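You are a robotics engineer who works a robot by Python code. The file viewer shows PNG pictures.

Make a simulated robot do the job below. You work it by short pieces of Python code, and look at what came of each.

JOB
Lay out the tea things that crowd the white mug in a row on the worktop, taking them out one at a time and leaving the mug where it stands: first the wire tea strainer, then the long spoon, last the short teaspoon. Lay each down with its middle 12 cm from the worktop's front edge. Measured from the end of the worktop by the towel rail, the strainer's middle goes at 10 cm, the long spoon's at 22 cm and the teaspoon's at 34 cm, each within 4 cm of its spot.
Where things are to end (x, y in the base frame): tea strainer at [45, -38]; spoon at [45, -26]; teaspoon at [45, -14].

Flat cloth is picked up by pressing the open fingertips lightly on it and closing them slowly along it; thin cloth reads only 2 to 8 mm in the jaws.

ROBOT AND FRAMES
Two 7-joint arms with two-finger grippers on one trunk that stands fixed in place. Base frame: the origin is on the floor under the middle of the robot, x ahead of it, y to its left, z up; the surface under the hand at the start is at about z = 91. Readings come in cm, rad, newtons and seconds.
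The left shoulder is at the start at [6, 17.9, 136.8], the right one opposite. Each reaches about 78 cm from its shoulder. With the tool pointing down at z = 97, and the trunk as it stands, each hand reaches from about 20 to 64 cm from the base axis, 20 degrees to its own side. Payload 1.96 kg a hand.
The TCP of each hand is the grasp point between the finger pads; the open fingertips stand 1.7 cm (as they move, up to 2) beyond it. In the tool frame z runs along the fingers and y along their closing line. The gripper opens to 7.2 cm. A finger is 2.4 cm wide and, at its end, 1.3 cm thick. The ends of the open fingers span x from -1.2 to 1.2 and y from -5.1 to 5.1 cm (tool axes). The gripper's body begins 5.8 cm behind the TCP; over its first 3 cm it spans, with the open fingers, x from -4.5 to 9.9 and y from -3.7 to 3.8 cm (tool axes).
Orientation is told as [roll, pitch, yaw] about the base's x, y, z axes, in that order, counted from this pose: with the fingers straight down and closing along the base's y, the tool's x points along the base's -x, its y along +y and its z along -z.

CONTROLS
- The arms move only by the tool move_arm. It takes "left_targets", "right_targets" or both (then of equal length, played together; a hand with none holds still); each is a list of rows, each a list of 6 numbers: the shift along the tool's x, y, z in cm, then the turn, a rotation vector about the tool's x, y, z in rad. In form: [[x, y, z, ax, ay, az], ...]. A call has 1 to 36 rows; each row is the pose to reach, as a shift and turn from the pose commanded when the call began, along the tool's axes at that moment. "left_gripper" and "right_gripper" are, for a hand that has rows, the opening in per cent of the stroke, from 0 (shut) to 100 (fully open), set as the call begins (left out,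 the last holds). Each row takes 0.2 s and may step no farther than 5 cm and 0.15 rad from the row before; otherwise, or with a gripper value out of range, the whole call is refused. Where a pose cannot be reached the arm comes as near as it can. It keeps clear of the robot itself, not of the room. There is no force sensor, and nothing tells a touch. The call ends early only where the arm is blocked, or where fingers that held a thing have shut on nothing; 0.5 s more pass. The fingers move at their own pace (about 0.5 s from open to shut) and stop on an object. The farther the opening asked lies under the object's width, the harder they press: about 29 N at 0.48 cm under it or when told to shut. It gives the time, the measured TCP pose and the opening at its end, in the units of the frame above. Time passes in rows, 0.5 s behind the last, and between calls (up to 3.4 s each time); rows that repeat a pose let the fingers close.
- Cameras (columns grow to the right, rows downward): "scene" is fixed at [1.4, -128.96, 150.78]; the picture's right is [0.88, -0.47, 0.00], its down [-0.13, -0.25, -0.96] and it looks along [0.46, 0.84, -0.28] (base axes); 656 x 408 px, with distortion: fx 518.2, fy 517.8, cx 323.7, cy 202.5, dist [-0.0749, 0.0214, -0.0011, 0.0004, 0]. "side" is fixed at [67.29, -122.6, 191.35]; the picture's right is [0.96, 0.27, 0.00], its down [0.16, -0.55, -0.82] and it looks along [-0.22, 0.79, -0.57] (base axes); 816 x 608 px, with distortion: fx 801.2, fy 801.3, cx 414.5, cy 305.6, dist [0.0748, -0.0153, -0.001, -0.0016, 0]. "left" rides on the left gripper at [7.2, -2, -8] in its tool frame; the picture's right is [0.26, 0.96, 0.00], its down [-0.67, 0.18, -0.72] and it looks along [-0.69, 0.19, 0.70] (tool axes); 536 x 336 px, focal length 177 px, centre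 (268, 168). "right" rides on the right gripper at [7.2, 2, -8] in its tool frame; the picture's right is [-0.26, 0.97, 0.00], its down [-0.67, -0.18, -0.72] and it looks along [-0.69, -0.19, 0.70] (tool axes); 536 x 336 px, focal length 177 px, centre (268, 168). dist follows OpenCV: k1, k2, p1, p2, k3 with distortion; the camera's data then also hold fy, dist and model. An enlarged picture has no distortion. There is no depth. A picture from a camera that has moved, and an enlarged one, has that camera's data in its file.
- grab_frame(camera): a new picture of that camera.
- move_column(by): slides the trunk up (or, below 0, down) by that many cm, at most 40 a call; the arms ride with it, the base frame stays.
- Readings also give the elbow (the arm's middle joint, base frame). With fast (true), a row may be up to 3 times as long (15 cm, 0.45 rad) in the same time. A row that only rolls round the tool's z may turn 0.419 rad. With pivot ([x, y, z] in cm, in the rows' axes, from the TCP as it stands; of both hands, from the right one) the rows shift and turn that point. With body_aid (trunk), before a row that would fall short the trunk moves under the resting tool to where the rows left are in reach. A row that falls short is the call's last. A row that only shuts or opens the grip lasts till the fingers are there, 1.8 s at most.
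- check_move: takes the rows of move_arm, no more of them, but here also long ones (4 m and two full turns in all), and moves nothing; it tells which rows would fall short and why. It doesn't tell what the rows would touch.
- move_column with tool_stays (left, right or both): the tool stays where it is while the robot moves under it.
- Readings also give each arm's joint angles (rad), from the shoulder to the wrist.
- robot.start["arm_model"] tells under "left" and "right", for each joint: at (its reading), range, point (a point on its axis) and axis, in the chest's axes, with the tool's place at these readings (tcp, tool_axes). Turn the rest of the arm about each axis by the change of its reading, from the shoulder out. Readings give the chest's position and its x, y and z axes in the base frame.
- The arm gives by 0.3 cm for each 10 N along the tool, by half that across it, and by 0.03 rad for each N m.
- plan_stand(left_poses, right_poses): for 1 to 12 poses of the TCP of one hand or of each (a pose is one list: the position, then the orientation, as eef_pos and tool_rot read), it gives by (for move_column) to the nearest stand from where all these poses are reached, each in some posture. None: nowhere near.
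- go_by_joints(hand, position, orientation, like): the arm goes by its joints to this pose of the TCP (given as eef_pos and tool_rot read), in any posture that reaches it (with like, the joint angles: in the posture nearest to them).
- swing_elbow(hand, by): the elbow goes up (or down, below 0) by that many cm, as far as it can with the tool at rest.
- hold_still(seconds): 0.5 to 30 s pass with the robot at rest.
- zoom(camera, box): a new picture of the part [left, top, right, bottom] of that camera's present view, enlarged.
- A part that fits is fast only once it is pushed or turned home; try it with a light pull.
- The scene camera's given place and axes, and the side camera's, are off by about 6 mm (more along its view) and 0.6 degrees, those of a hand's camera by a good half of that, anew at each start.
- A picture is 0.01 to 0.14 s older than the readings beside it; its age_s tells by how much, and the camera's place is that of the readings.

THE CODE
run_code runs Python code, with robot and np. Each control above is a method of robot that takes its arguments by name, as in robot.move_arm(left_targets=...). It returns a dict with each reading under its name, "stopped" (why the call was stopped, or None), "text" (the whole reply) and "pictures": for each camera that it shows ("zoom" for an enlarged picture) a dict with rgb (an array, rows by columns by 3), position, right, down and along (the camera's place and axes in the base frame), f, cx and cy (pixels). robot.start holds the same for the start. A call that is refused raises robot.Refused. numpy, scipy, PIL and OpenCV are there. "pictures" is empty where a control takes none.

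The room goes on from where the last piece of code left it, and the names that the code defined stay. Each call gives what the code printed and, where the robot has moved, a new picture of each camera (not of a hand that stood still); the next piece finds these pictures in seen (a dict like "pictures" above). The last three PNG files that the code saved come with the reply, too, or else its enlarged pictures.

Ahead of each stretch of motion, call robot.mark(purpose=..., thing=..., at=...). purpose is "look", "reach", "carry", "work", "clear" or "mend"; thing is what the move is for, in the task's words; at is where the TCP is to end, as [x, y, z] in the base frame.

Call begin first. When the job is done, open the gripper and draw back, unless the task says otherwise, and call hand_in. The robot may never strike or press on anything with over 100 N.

Request:
begin()

```text
The code runs in /workdir/runs/start0.
t: 0.0
left_eef_pos: [45.48, 39.29, 129.43]
left_tool_rot: [0.001, 0.0, 0.001]
left_gripper_width: 7.21
left_joint angles: [1.049, 0.574, 0.738, 1.571, 2.73, -1.155, 2.918]
left_elbow: [16.24, 31.21, 157.99]
right_eef_pos: [34.32, -21.12, 127.96]
right_tool_rot: [-0.001, 0.003, 0.0]
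right_gripper_width: 7.2
right_joint angles: [0.087, -0.059, -0.026, 2.314, -0.002, 0.887, -0.112]
right_elbow: [7.88, -18.2, 163.89]
trunk travel left (down, up): [-91.3, 7.7]
chest position: [0.17, 0.09, 136.73]
chest axes: [[1.0, 0.0004, -0.0013], [-0.0004, 1.0, -0.0006], [0.0013, 0.0006, 1.0]]
at 0 s; pictures: scene, right, left, side
```

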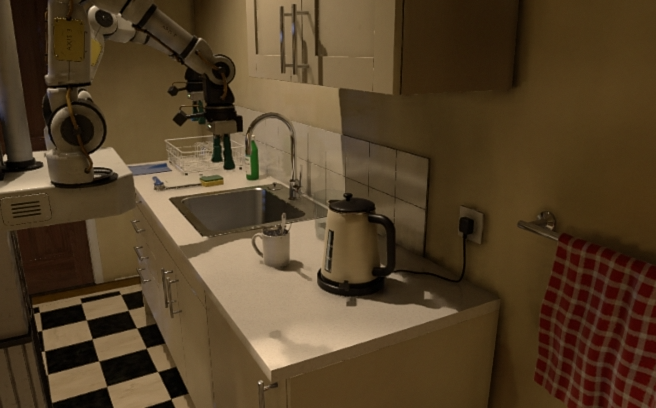

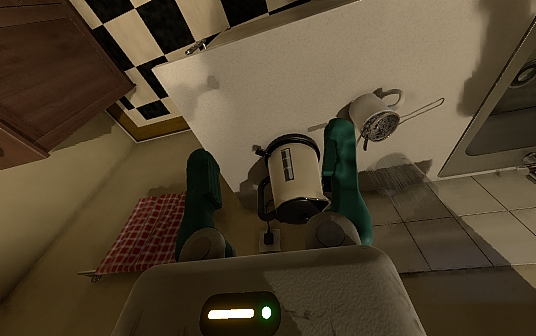

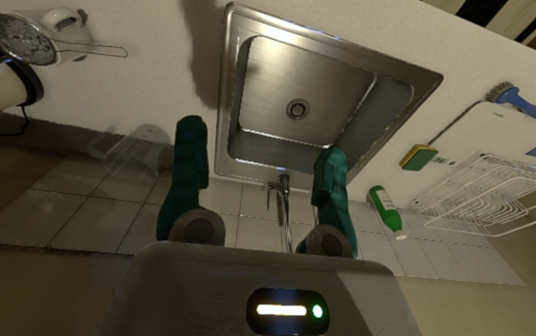

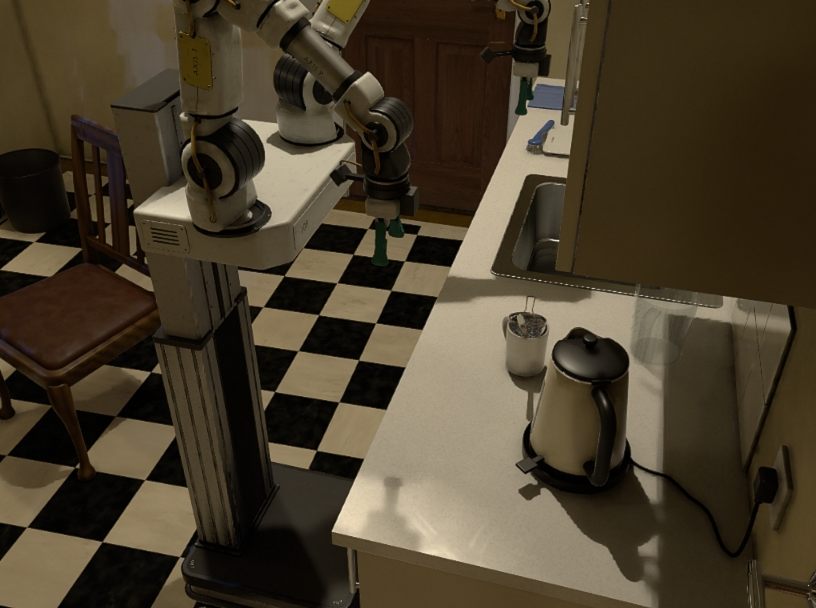

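```python
print(robot.start.keys())
for k,v in robot.start['pictures'].items():
    print(k,{a:b for a,b in v.items() if a!='rgb'})
print(robot.start['arm_model'])
z1=robot.zoom(camera='side',box=[480,285,580,385])
z2=robot.zoom(camera='scene',box=[235,200,315,280])
z3=robot.zoom(camera='right',box=[340,70,460,160])
for z in (z1,z2,z3): print({a:(b if a!='rgb' else b.shape) for a,b in z['pictures']['zoom'].items()})
```

```text
dict_keys(['stopped', 'text', 't', 'left_eef_pos', 'left_tool_rot', 'left_gripper_width', 'left_joint angles', 'left_elbow', 'right_eef_pos', 'right_tool_rot', 'right_gripper_width', 'right_joint angles', 'right_elbow', 'trunk travel left (down, up)', 'chest position', 'chest axes', 'pictures', 'arm_model'])
scene {'position': array([   1.4 , -128.96,  150.78]), 'right': array([ 0.8805, -0.4741,  0.    ]), 'down': array([-0.1332, -0.2473, -0.9597]), 'along': array([ 0.455 ,  0.845 , -0.2809]), 'f': 518.2, 'cx': 323.7, 'cy': 202.5, 'fy': 517.8, 'dist': array([-0.0749,  0.0214, -0.0011,  0.0004,  0.    ]), 'model': 'radial', 'age_s': 0.018}
right {'position': array([ 27.07, -19.01, 136.01]), 'right': array([ 2.609e-01,  9.654e-01, -9.000e-04]), 'down': array([ 0.6755, -0.1819,  0.7146]), 'along': array([ 0.6897, -0.1871, -0.6995]), 'f': 176.9, 'cx': 268.0, 'cy': 168.0, 'age_s': 0.033}
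left {'position': array([ 38.31,  37.32, 137.32]), 'right': array([-0.262 ,  0.9651,  0.    ]), 'down': array([0.6732, 0.1828, 0.7166]), 'along': array([ 0.6915,  0.1878, -0.6975]), 'f': 176.9, 'cx': 268.0, 'cy': 168.0, 'age_s': 0.034}
side {'position': array([  67.29, -122.6 ,  191.35]), 'right': array([0.9623, 0.2721, 0.    ]), 'down': array([ 0.1556, -0.5504, -0.8203]), 'along': array([-0.2232,  0.7894, -0.5719]), 'f': 801.2, 'cx': 414.5, 'cy': 305.6, 'fy': 801.3, 'dist': array([ 0.0748, -0.0153, -0.001 , -0.0016,  0.    ]), 'model': 'radial', 'age_s': 0.034}
{'left': {'at': [1.04894, 0.57474, 0.73793, 1.57149, 2.73057, -1.15523, 2.91854], 'range': [[-2.25147, 2.25147], [-0.31416, 2.70526], [-2.56563, 2.56563], [0.03491, 2.56563], [-2.86234, 2.86234], [-2.00713, 0.95993], [-3.00197, 3.00197]], 'point': [[5.83, 17.77, -9.94], [5.82, 17.77, 0.06], [8.0, 21.58, 6.86], [16.19, 31.17, 21.35], [26.07, 34.83, 20.23], [45.08, 39.16, 11.68], [45.1, 39.16, 4.68]], 'axis': [[-0.0013, -0.0006, 1.0], [-0.8669, 0.4984, -0.0008], [-0.2698, -0.4707, -0.84], [-0.3594, 0.8586, -0.3656], [-0.8931, -0.203, 0.4014], [0.2214, -0.9752, -0.0004], [-0.0023, -0.0009, 1.0]], 'slides': [False, False, False, False, False, False, False], 'tcp': [45.13, 39.17, -7.12], 'tool_axes': [[-1.0, -0.0003, -0.0023], [-0.0003, 1.0, 0.0009], [0.0023, 0.0009, -1.0]]}, 'right': {'at': [0.08657, -0.05969, -0.02601, 2.315, -0.00209, 0.88628, -0.1117], 'range': [[-2.25147, 2.25147], [-0.31416, 2.70526], [-2.56563, 2.56563], [0.03491, 2.56563], [-2.86234, 2.86234], [-2.00713, 0.95993], [-3.00197, 3.00197]], 'point': [[5.83, -17.94, -9.96], [5.82, -17.94, 0.04], [5.32, -17.91, 8.12], [7.6, -18.21, 27.19], [17.49, -19.32, 23.54], [33.9, -21.14, 10.1], [33.91, -21.14, 3.1]], 'axis': [[0.0013, 0.0006, -1.0], [0.0865, 0.9962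, 0.0008], [-0.0609, 0.0045, 0.9981], [0.1124, 0.9937, 0.0024], [0.7708, -0.0857, -0.6313], [0.111, 0.9938, 0.0007], [0.0014, 0.0005, -1.0]], 'slides': [False, False, False, False, False, False, False], 'tcp': [33.93, -21.13, -8.7], 'tool_axes': [[-1.0, -0.0004, -0.0014], [-0.0004, 1.0, 0.0005], [0.0014, 0.0005, -1.0]]}}
{'position': array([  67.29, -122.6 ,  191.35]), 'right': array([0.9623, 0.2721, 0.    ]), 'down': array([ 0.1556, -0.5504, -0.8203]), 'along': array([-0.2232,  0.7894, -0.5719]), 'f': 4856.1, 'cx': -290.9, 'cy': 124.7, 'age_s': 0.034, 'rgb': (606, 816, 3)}
{'position': array([   1.4 , -128.96,  150.78]), 'right': array([ 0.8805, -0.4741,  0.    ]), 'down': array([-0.1332, -0.2473, -0.9597]), 'along': array([ 0.455 ,  0.845 , -0.2809]), 'f': 2652.2, 'cx': 578.1, 'cy': 12.6, 'age_s': 0.018, 'rgb': (412, 656, 3)}
{'position': array([ 27.07, -19.01, 136.01]), 'right': array([ 2.609e-01,  9.654e-01, -9.000e-04]), 'down': array([ 0.6755, -0.1819,  0.7146]), 'along': array([ 0.6897, -0.1871, -0.6995]), 'f': 660.5, 'cx': -224.8, 'cy': 365.9, 'age_s': 0.033, 'rgb': (336, 536, 3)}
at 0 s; pictures: 002_zoom.png, 003_zoom.png, 004_zoom.png
```

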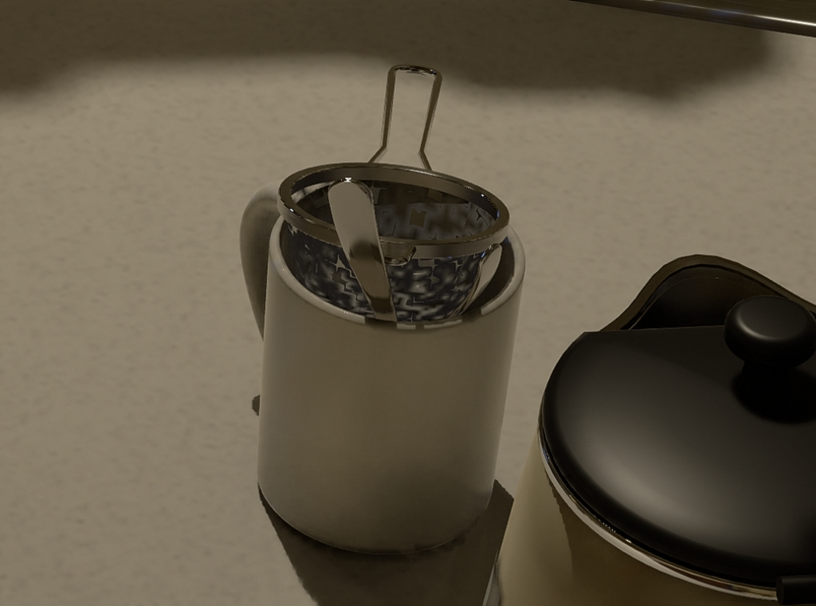

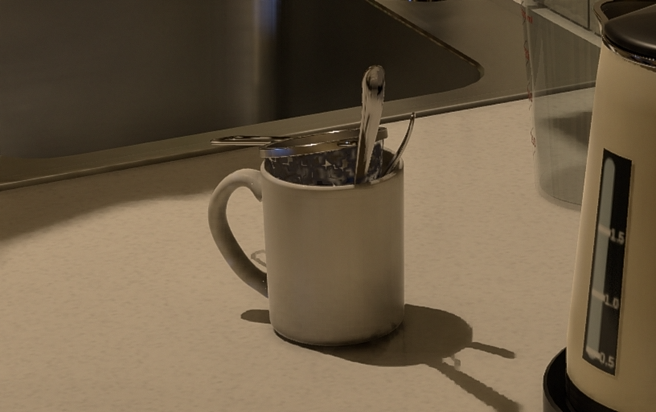

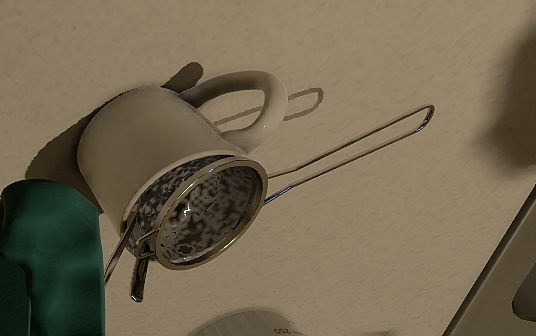

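```python
import cv2
from PIL import Image
from scipy.spatial.transform import Rotation as Rot
def ray(p,u,v):
    if 'dist' in p and p.get('dist') is not None:
        K=np.array([[p['f'],0,p['cx']],[0,p.get('fy',p['f']),p['cy']],[0,0,1]])
        x,y=cv2.undistortPoints(np.array([[[u,v]]],float),K,np.array(p['dist']))[0,0]
    else:
        x,y=(u-p['cx'])/p['f'],(v-p['cy'])/p['f']
    d=np.array(p['along'])+x*np.array(p['right'])+y*np.array(p['down'])
    return np.array(p['position'],float),d/np.linalg.norm(d)
def onz(p,u,v,z):
    o,d=ray(p,u,v); return o+d*(z-o[2])/d[2]
def tri(*obs):
    A=np.zeros((3,3));b=np.zeros(3);rs=[]
    for p,u,v in obs:
        o,d=ray(p,u,v);M=np.eye(3)-np.outer(d,d);A+=M;b+=M@o;rs.append((o,M))
    X=np.linalg.solve(A,b)
    return X.round(2),[round(float(np.linalg.norm(M@(X-o))),2) for o,M in rs]
def proj(p,X):
    X=np.array(X,float)-p['position']
    x,y,z=X@p['right'],X@p['down'],X@p['along']
    x/=z;y/=z
    if p.get('dist') is not None:
        k1,k2,p1,p2,k3=p['dist'];r=x*x+y*y
        x,y=x*(1+k1*r+k2*r*r)+2*p1*x*y+p2*(r+2*x*x),y*(1+k1*r+k2*r*r)+p1*(r+2*y*y)+2*p2*x*y
    return np.array([p['cx']+p['f']*x,p['cy']+p.get('fy',p['f'])*y]).round(1)
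def Z(cam,box):
    return robot.zoom(camera=cam,box=box)['pictures']['zoom']
def save(p,name,s=1.0,gamma=0.7,marks=()):
    im=(255*(p['rgb']/255.)**gamma).astype(np.uint8)
    im=cv2.resize(im,None,fx=s,fy=s,interpolation=cv2.INTER_CUBIC)
    for m in marks:
        u,v=proj(p,m); cv2.circle(im,(int((u+.5)*s-.5),int((v+.5)*s-.5)),3,(255,0,0),1)
    Image.fromarray(im).save(name)
S1,C1,R1=[z['pictures']['zoom'] for z in (z1,z2,z3)]
L1=Z('left',[0,0,140,88])
save(L1,'a.png',2);save(R1,'b.png',2);save(C1,'c.png',2)
P0=robot.start['pictures']
```

```text
at 0 s; pictures: a.png, b.png, c.png
```

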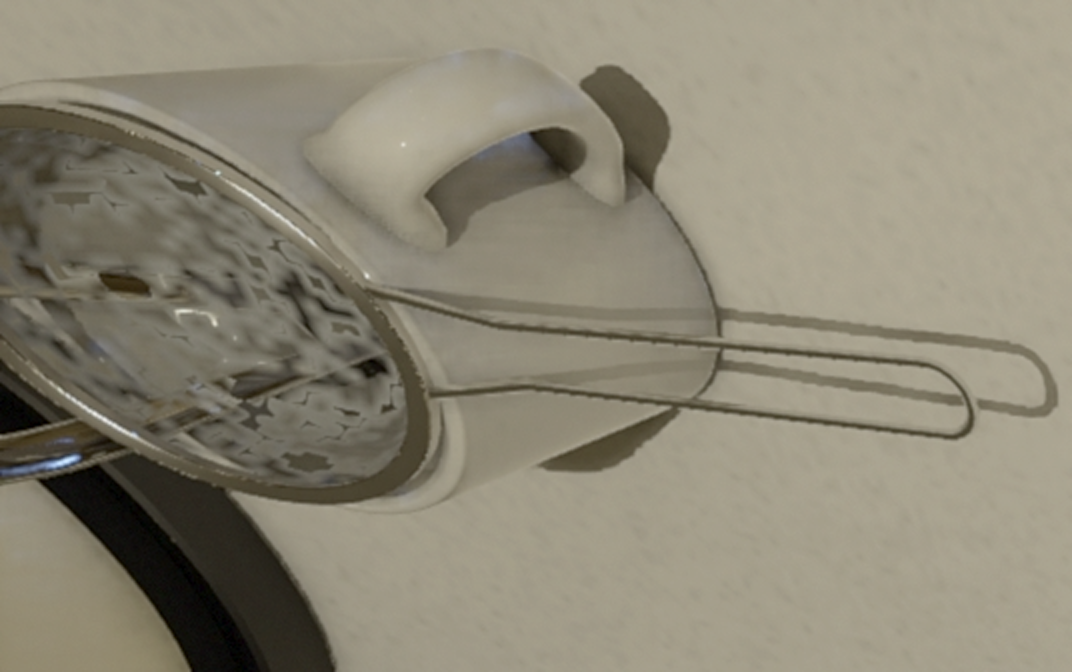

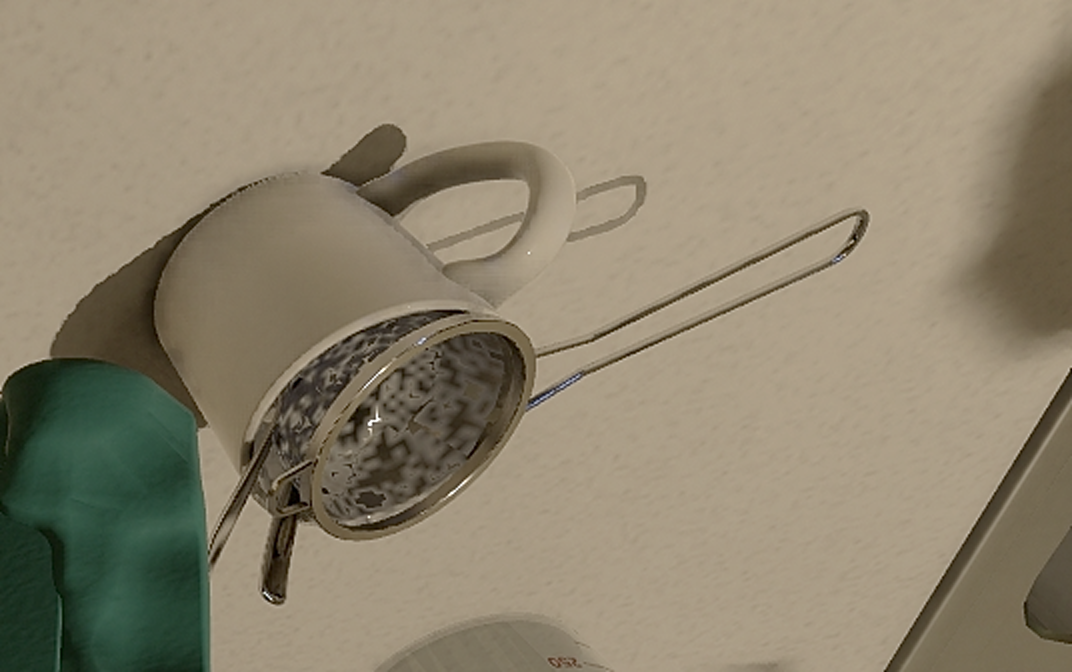

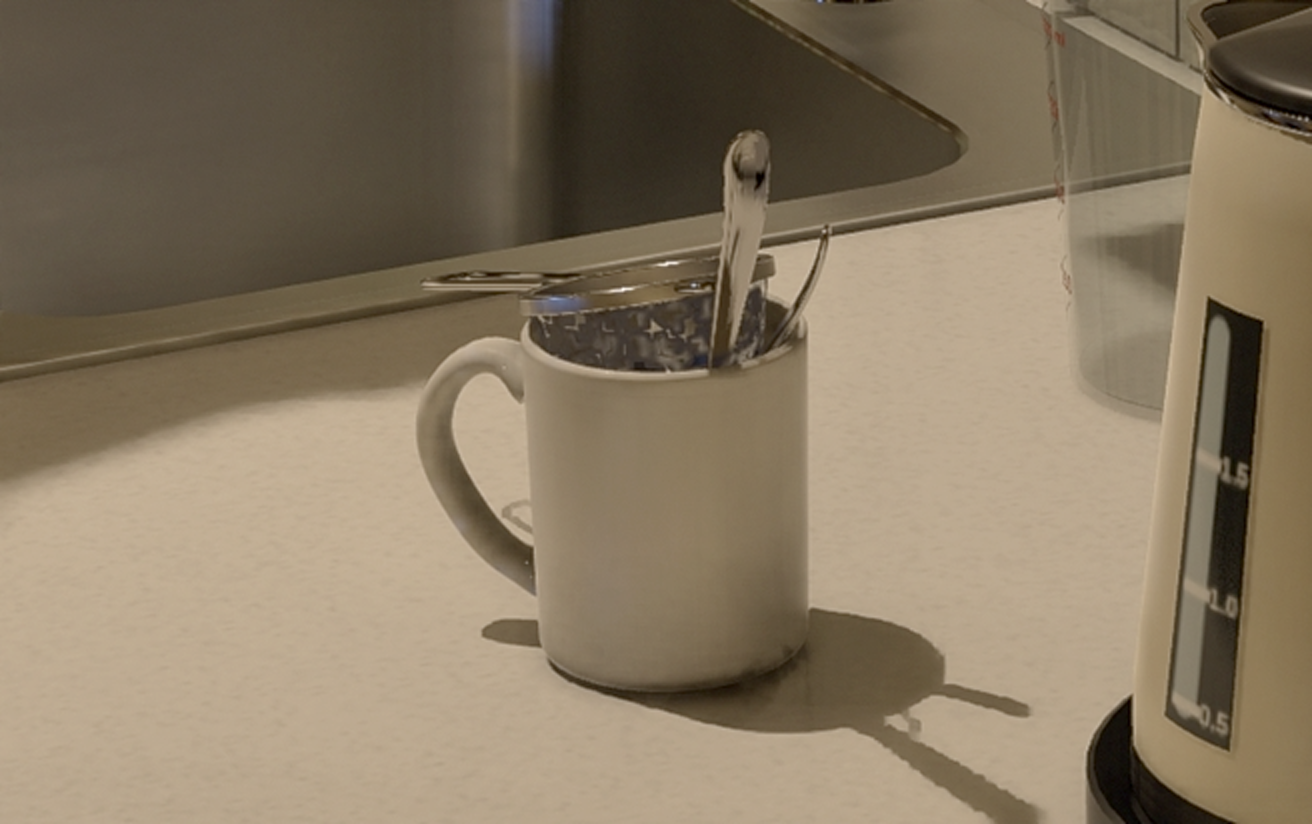

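```python
print('tip',tri((L1,486,206),(R1,428,119),(S1,415,68)))
print('tip LR',tri((L1,486,206),(R1,428,119)))
print('root a',tri((L1,185,145),(R1,268.5,176.5)))
print('root b',tri((L1,215,196.5),(R1,264,203.5)))
print('kink a',tri((L1,247.5,162),(R1,299,167),(S1,385,148)))
print('kink b',tri((L1,263.5,193),(R1,291,187),(S1,423,151)))
print('long tip',tri((C1,375,66),(S1,347,179)))
print('long rim',tri((C1,361,184),(S1,384,320)))
print('tea tip',tri((C1,413,113.5),(R1,136.5,300)))
print('hook',tri((R1,138,248),(S1,397,263),(C1,347,143)))
print('corner',tri((P0['scene'],271,371),(P0['side'],333,531),(P0['right'],152,68)))
for uv in [(333,531),(420,330),(500,160),(560,583)]: print(onz(P0['side'],*uv,91))
for uv in [(152,68),(350,3),(210,160)]: print(onz(P0['right'],*uv,91))
print('kettle lid',tri((P0['scene'],348,195),(P0['side'],590,338)))
print('kettle switch',tri((P0['right'],257,149),(P0['side'],527,464)))
print('kettle base')
for uv in [(523,447),(578,494),(633,457)]: print(onz(P0['side'],*uv,92))
S2=Z('side',[400,260,720,600]);C2=Z('scene',[180,150,480,380]);R2=Z('right',[130,30,400,230])
```

```text
tip (array([53.7 , 13.83, 98.9 ]), [0.34, 0.67, 0.61])
tip LR (array([54.17, 13.68, 98.11]), [0.1, 0.1])
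root a (array([ 53.69,   3.55, 101.17]), [0.03, 0.03])
root b (array([ 55.62,   3.75, 101.18]), [0.04, 0.04])
kink a (array([ 53.62,   5.66, 101.24]), [0.22, 0.5, 0.47])
kink b (array([ 54.86,   5.66, 101.26]), [0.27, 0.59, 0.55])
long tip (array([ 54.18,  -8.18, 109.75]), [0.39, 0.39])
long rim (array([ 55.16,  -3.72, 101.63]), [0.37, 0.37])
tea tip (array([ 58.09,  -4.53, 105.  ]), [0.19, 0.19])
hook (array([ 54.87,  -4.02, 103.96]), [0.4, 0.53, 0.34])
corner (array([ 32.96, -47.73,  91.76]), [0.62, 0.56, 0.41])
[ 32.62033014 -46.45326388  91.        ]
[31.67214392  7.61360165 91.        ]
[31.98483653 94.99366094 91.        ]
[ 67.70117717 -46.20494682  91.        ]
[ 32.65158223 -48.2852431   91.        ]
[33.018138   -4.84392723 91.        ]
[ 62.3638602  -49.49151815  91.        ]
kettle lid (array([ 66.65, -20.22, 115.99]), [0.39, 0.39])
kettle switch (array([ 59.04, -30.29,  96.19]), [1.05, 1.05])
kettle base
[ 58.16436218 -21.44559186  92.        ]
[ 68.40246841 -29.46427915  92.        ]
[ 76.44183192 -18.61708519  92.        ]
at 0 s; pictures: 006_zoom.png, 007_zoom.png, 008_zoom.png
```

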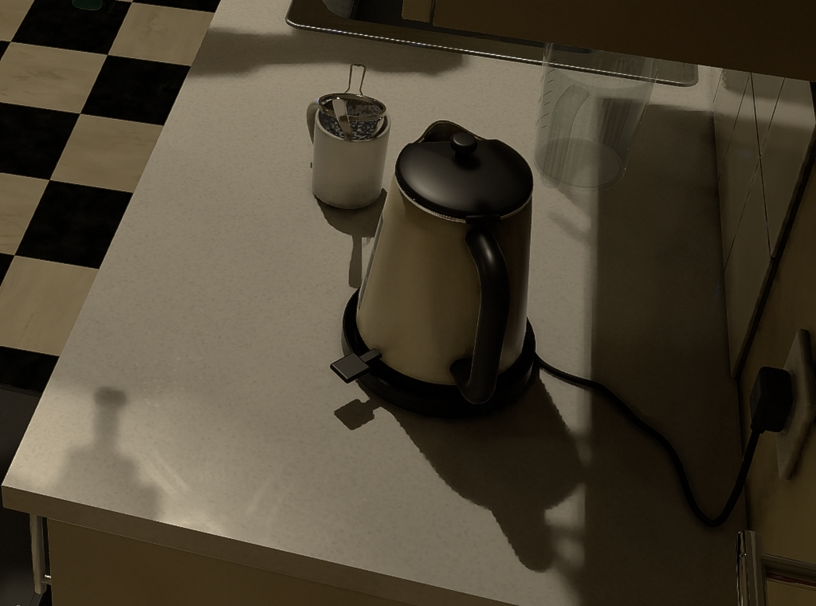

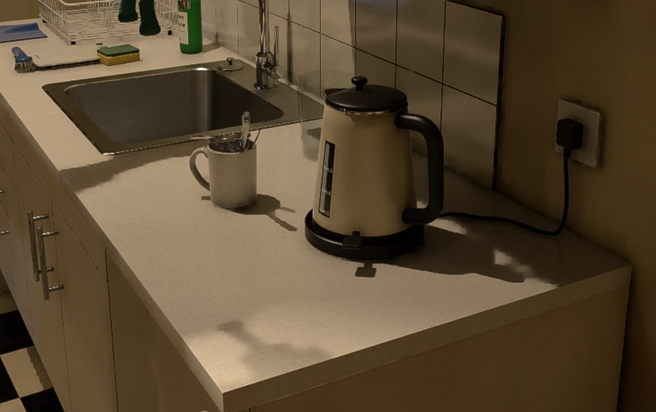

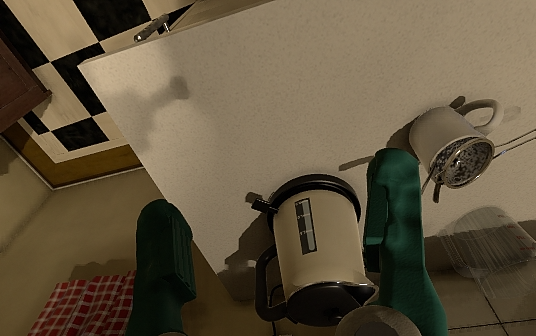

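```python
print('cab corner',tri((P0['scene'],374,92),(P0['side'],557,271)))
print('cab handle',tri((P0['scene'],294,73),(P0['side'],565,123)))
print('mug handle top',tri((L1,201,72),(R1,264,126)))
S3=Z('side',[300,60,460,280]);C3=Z('scene',[150,0,410,180]);L3=Z('left',[0,0,200,125])
save(S3,'a.png',1.3);save(C3,'b.png',1.5)
```

```text
cab corner (array([ 61.06, -41.29, 142.01]), [1.31, 1.31])
cab handle (array([ 57.96,  -8.26, 145.61]), [0.02, 0.02])
mug handle top (array([51.42,  3.78, 99.14]), [0.12, 0.12])
at 0 s; pictures: a.png, b.png
```

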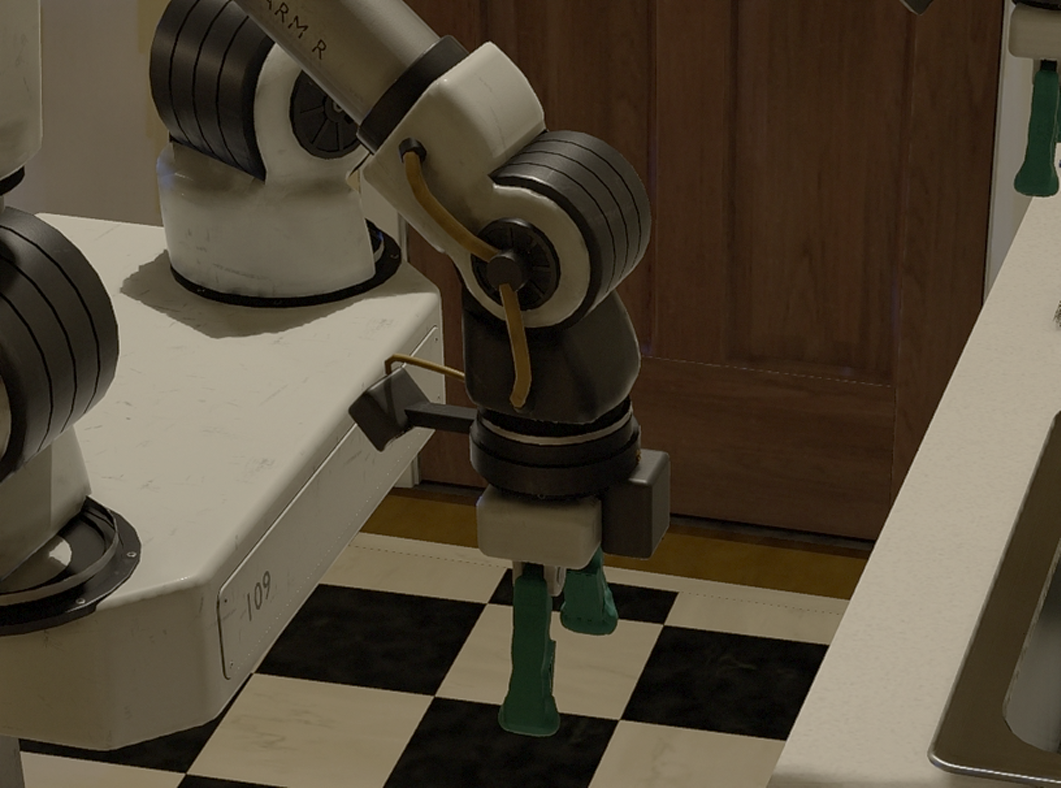

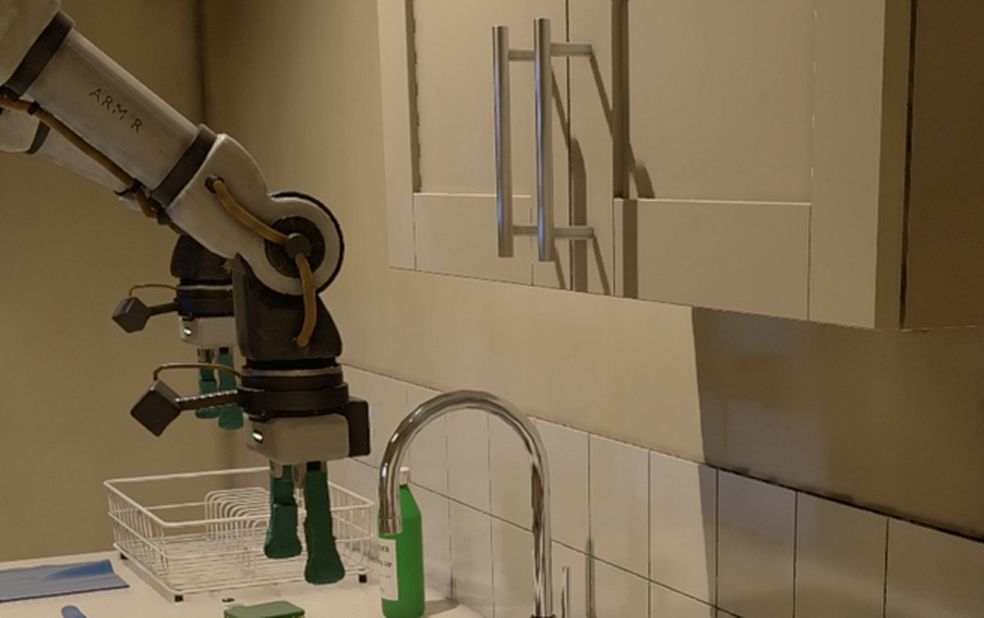

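```python
from scipy.spatial.transform import Slerp
from scipy.interpolate import PchipInterpolator
R0=np.diag([-1.,1,-1])
def RPY(r,p,y,deg=True): return Rot.from_euler('xyz',[r,p,y],degrees=deg).as_matrix()@R0
def toRPY(R): return Rot.from_matrix(R@R0.T).as_euler('xyz')
last=robot.start
cmd=[np.array(last['right_eef_pos'],float),RPY(*last['right_tool_rot'],deg=False)]
def path(wps,step=3.0,astep=0.12,start=None,ease=True):
    st=start or cmd
    P=np.array([st[0]]+[np.array(w[0],float) for w in wps]);Rs=Rot.from_matrix([st[1]]+[w[1] for w in wps])
    steps=[w[2] if len(w)>2 else step for w in wps]
    d=[max(np.linalg.norm(P[i+1]-P[i])/steps[i],(Rs[i].inv()*Rs[i+1]).magnitude()/astep,1e-3) for i in range(len(wps))]
    s=np.r_[0,np.cumsum(d)]
    n=int(np.ceil(s[-1]))+(1 if ease else 0)
    w=np.ones(n)
    if ease and n>2: w[0]=w[-1]=0.5
    t=np.minimum(np.cumsum(w)/w.sum()*s[-1],s[-1])
    return list(zip(PchipInterpolator(s,P)(t),Slerp(s,Rs)(t).as_matrix()))
def rows(poses):
    return [[float(x) for x in np.r_[cmd[1].T@(p-cmd[0]),Rot.from_matrix(cmd[1].T@R).as_rotvec()]] for p,R in poses]
def show(r):
    print({k:r[k] for k in ['stopped','t','right_eef_pos','right_tool_rot','right_gripper_width','right_joint angles','right_elbow','chest position']})
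def run(poses,grip=None):
    global last
    kw={} if grip is None else {'right_gripper':grip}
    r=robot.move_arm(right_targets=rows(poses),**kw);last=r;show(r)
    if r['stopped']: print(r['text'])
    cmd[0],cmd[1]=np.array(poses[-1][0],float),poses[-1][1]
    print('cmd',cmd[0].round(2),toRPY(cmd[1]).round(3))
    return r
def chk(poses): print(robot.check_move(right_targets=rows(poses))['text'])
Rg=RPY(0,0,-87.3)
ps=path([([52,5,113],RPY(0,0,-78)),([54.4,7.5,106.5],Rg)])
print(len(ps));chk(ps+[(np.array([54.4,7.5,100.8]),Rg)])
```

```text
16
every row is in reach
at 0 s; pictures: scene, side
```

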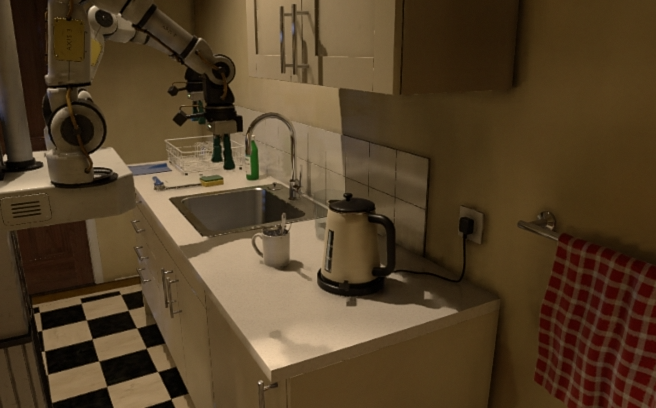

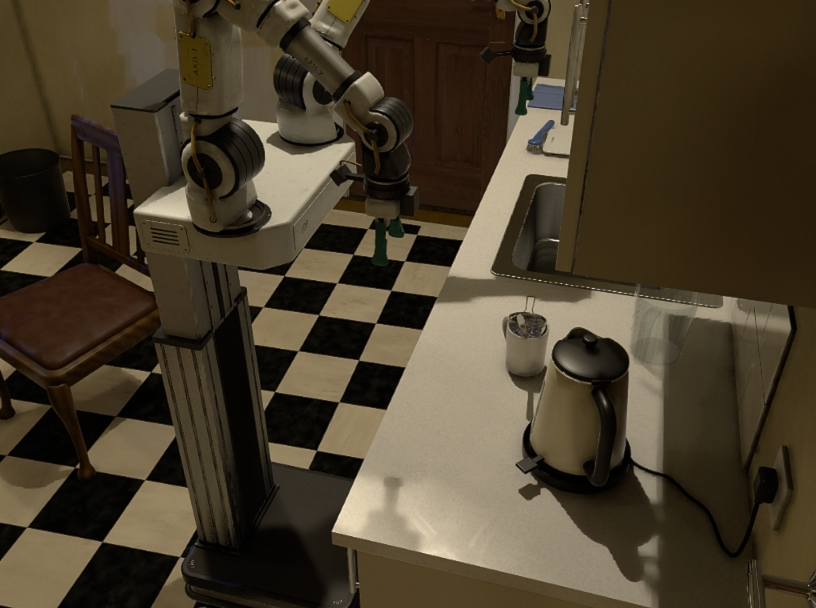

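```python
robot.mark(purpose='reach',thing='wire tea strainer',at=[54.4,7.5,100.8])
r=run(ps,55)
H1=robot.grab_frame(camera='right')['pictures']['right']
H1z=Z('right',[190,70,390,250])
save(H1z,'a.png',2,marks=[[53.69,3.55,101.17],[55.62,3.75,101.18],[54.17,13.68,98.11]])
```

```text
{'stopped': None, 't': 4.5, 'right_eef_pos': [54.54, 7.76, 106.44], 'right_tool_rot': [0.005, -0.002, -1.525], 'right_gripper_width': 3.99, 'right_joint angles': [-0.506, 1.292, -0.04, 0.901, 0.042, 0.944, 1.995], 'right_elbow': [29.72, -4.77, 140.87], 'chest position': [0.23, 0.39, 136.79]}
cmd [ 54.4   7.5 106.5] [ 0.     0.    -1.524]
at 4 s; pictures: scene, right, side, a.png
```

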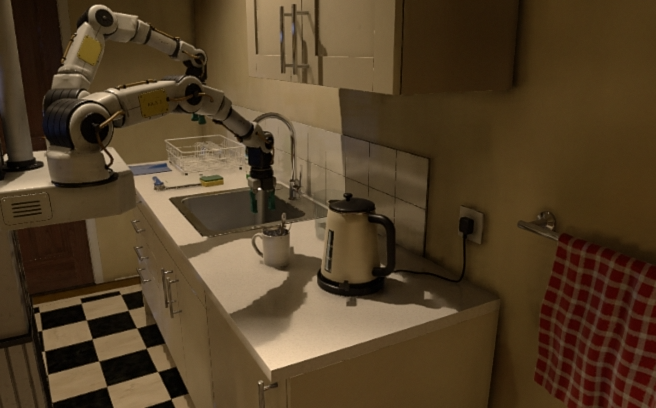

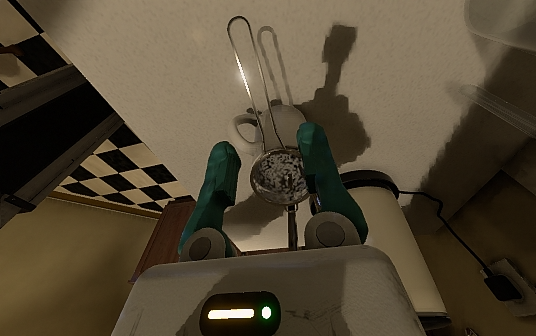

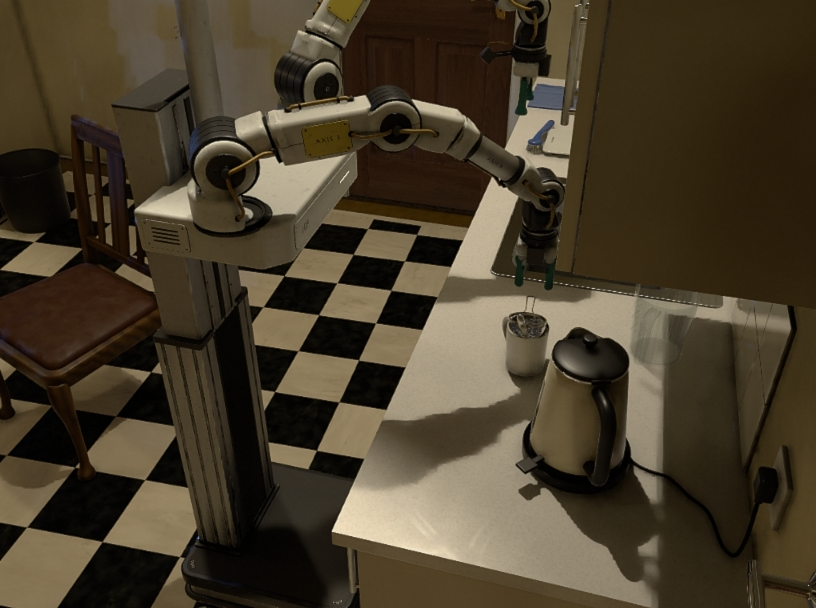

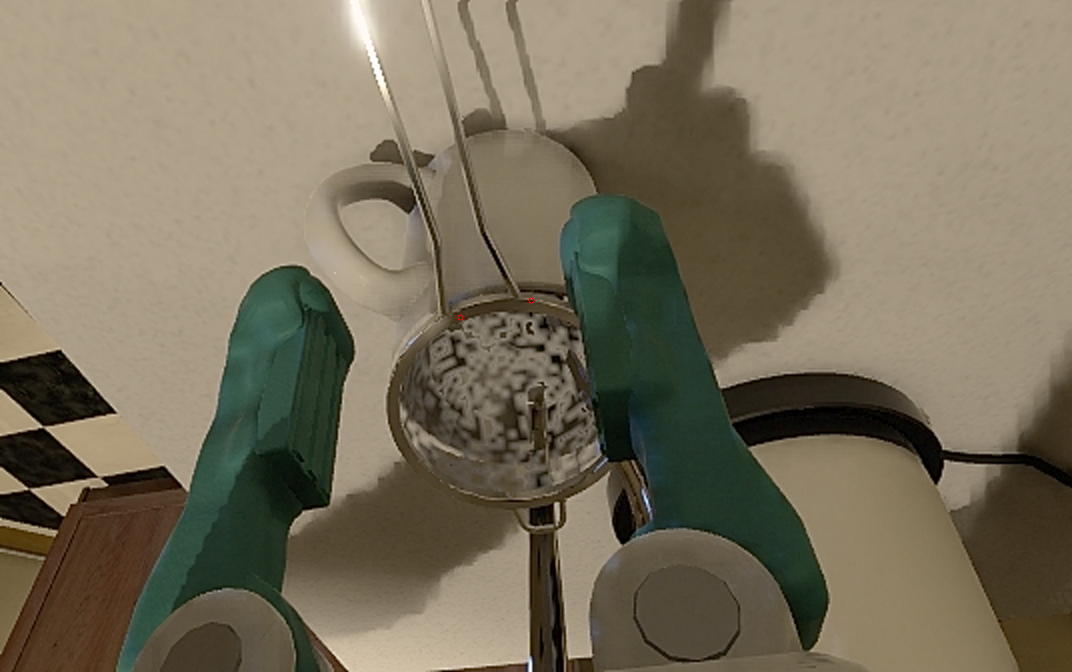

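```python
for name,o in dict(tip=[(L1,486,206),(R1,428,119),(H1,238,17)],roota=[(L1,185,145),(R1,268.5,176.5),(H1z,221,157.5)],rootb=[(L1,215,196.5),(R1,264,203.5),(H1z,258,148)],
   kinka=[(L1,247.5,162),(R1,299,167),(H1z,218,124)],kinkb=[(L1,263.5,193),(R1,291,187),(H1z,241.5,116.5)],hook=[(C1,347,143),(R1,138,248),(H1z,271,265)]).items():
    print(name,tri(*o),tri(*o[1:]))
H1y=Z('right',[200,0,320,150])
C4=Z('scene',[225,170,325,270]);S4=Z('side',[480,240,590,380])
print(toRPY(cmd[1]))
tp=np.array(last['right_eef_pos']);Rm=RPY(*last['right_tool_rot'],deg=False)
tips=[tp+Rm@np.array([x,y,1.7]) for x in(-1.2,1.2) for y in (-2,2)]
save(C4,'a.png',2,marks=tips);save(S4,'b.png',1.5,marks=tips);save(H1z,'c.png',2,marks=tips)
```

```text
tip (array([53.98, 13.84, 98.26]), [0.03, 0.34, 0.36]) (array([53.97, 13.86, 98.23]), [0.35, 0.35])
roota (array([ 53.5 ,   3.64, 101.25]), [0.17, 0.17, 0.3]) (array([ 53.4 ,   3.6 , 101.21]), [0.22, 0.22])
rootb (array([ 55.47,   3.82, 101.21]), [0.16, 0.12, 0.25]) (array([ 55.4 ,   3.8 , 101.15]), [0.18, 0.18])
kinka (array([ 53.72,   5.5 , 100.76]), [0.17, 0.13, 0.24]) (array([ 53.63,   5.46, 100.73]), [0.16, 0.16])
kinkb (array([ 55.01,   5.5 , 100.65]), [0.14, 0.22, 0.33]) (array([ 54.94,   5.48, 100.61]), [0.27, 0.27])
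hook (array([ 54.73,  -4.08, 103.67]), [0.29, 0.31, 0.24]) (array([ 54.87,  -4.21, 103.45]), [0.19, 0.19])
[ 0.          0.         -1.52367244]
at 4 s; pictures: a.png, b.png, c.png
```

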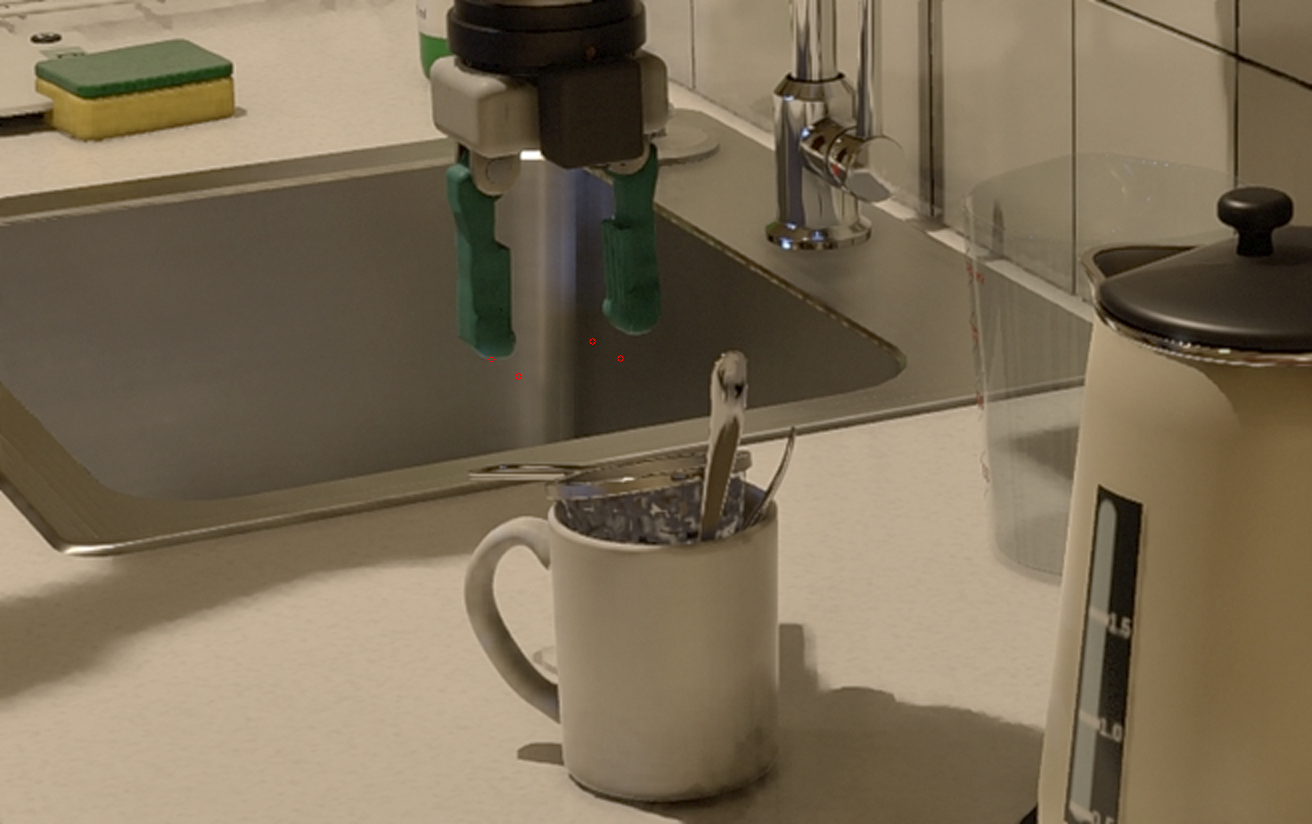

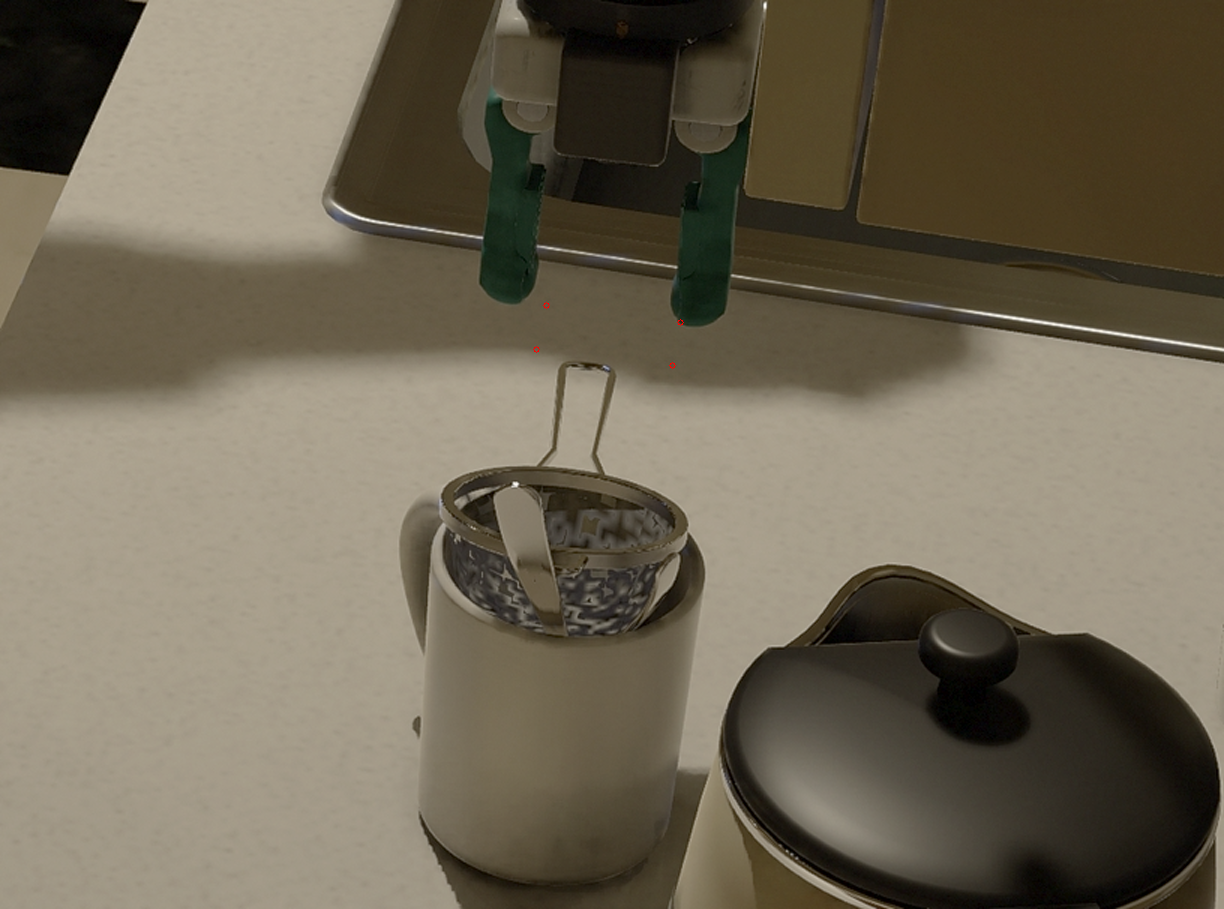

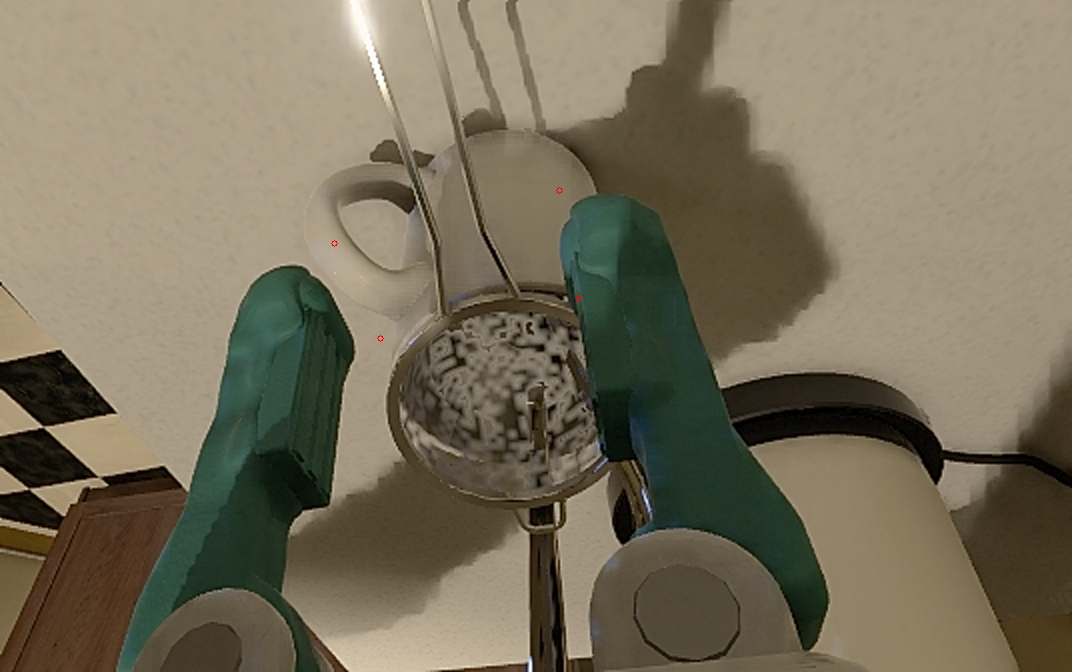

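```python
r=run(path([([54.15,7.1,100.8],Rg)],step=2.0),42)
r=run([tuple(cmd)],0)
H2z=Z('right',[190,70,390,250]);C5=Z('scene',[235,190,315,270]);S5=Z('side',[480,260,590,360])
save(C5,'a.png',1.5);save(S5,'b.png',1.2);save(H2z,'c.png',2)
```

```text
{'stopped': None, 't': 5.8, 'right_eef_pos': [53.94, 7.53, 100.88], 'right_tool_rot': [0.003, -0.005, -1.526], 'right_gripper_width': 3.0, 'right_joint angles': [-0.504, 1.452, -0.042, 0.787, 0.047, 0.899, 1.995], 'right_elbow': [29.78, -4.62, 136.59], 'chest position': [0.25, 0.39, 136.8]}
cmd [ 54.15   7.1  100.8 ] [ 0.     0.    -1.524]
{'stopped': None, 't': 6.6, 'right_eef_pos': [53.93, 7.49, 100.87], 'right_tool_rot': [0.004, -0.006, -1.525], 'right_gripper_width': 1.86, 'right_joint angles': [-0.504, 1.45, -0.044, 0.789, 0.047, 0.899, 1.995], 'right_elbow': [29.78, -4.62, 136.59], 'chest position': [0.26, 0.38, 136.79]}
cmd [ 54.15   7.1  100.8 ] [ 0.     0.    -1.524]
at 7 s; pictures: scene, right, side, a.png, b.png, c.png
```

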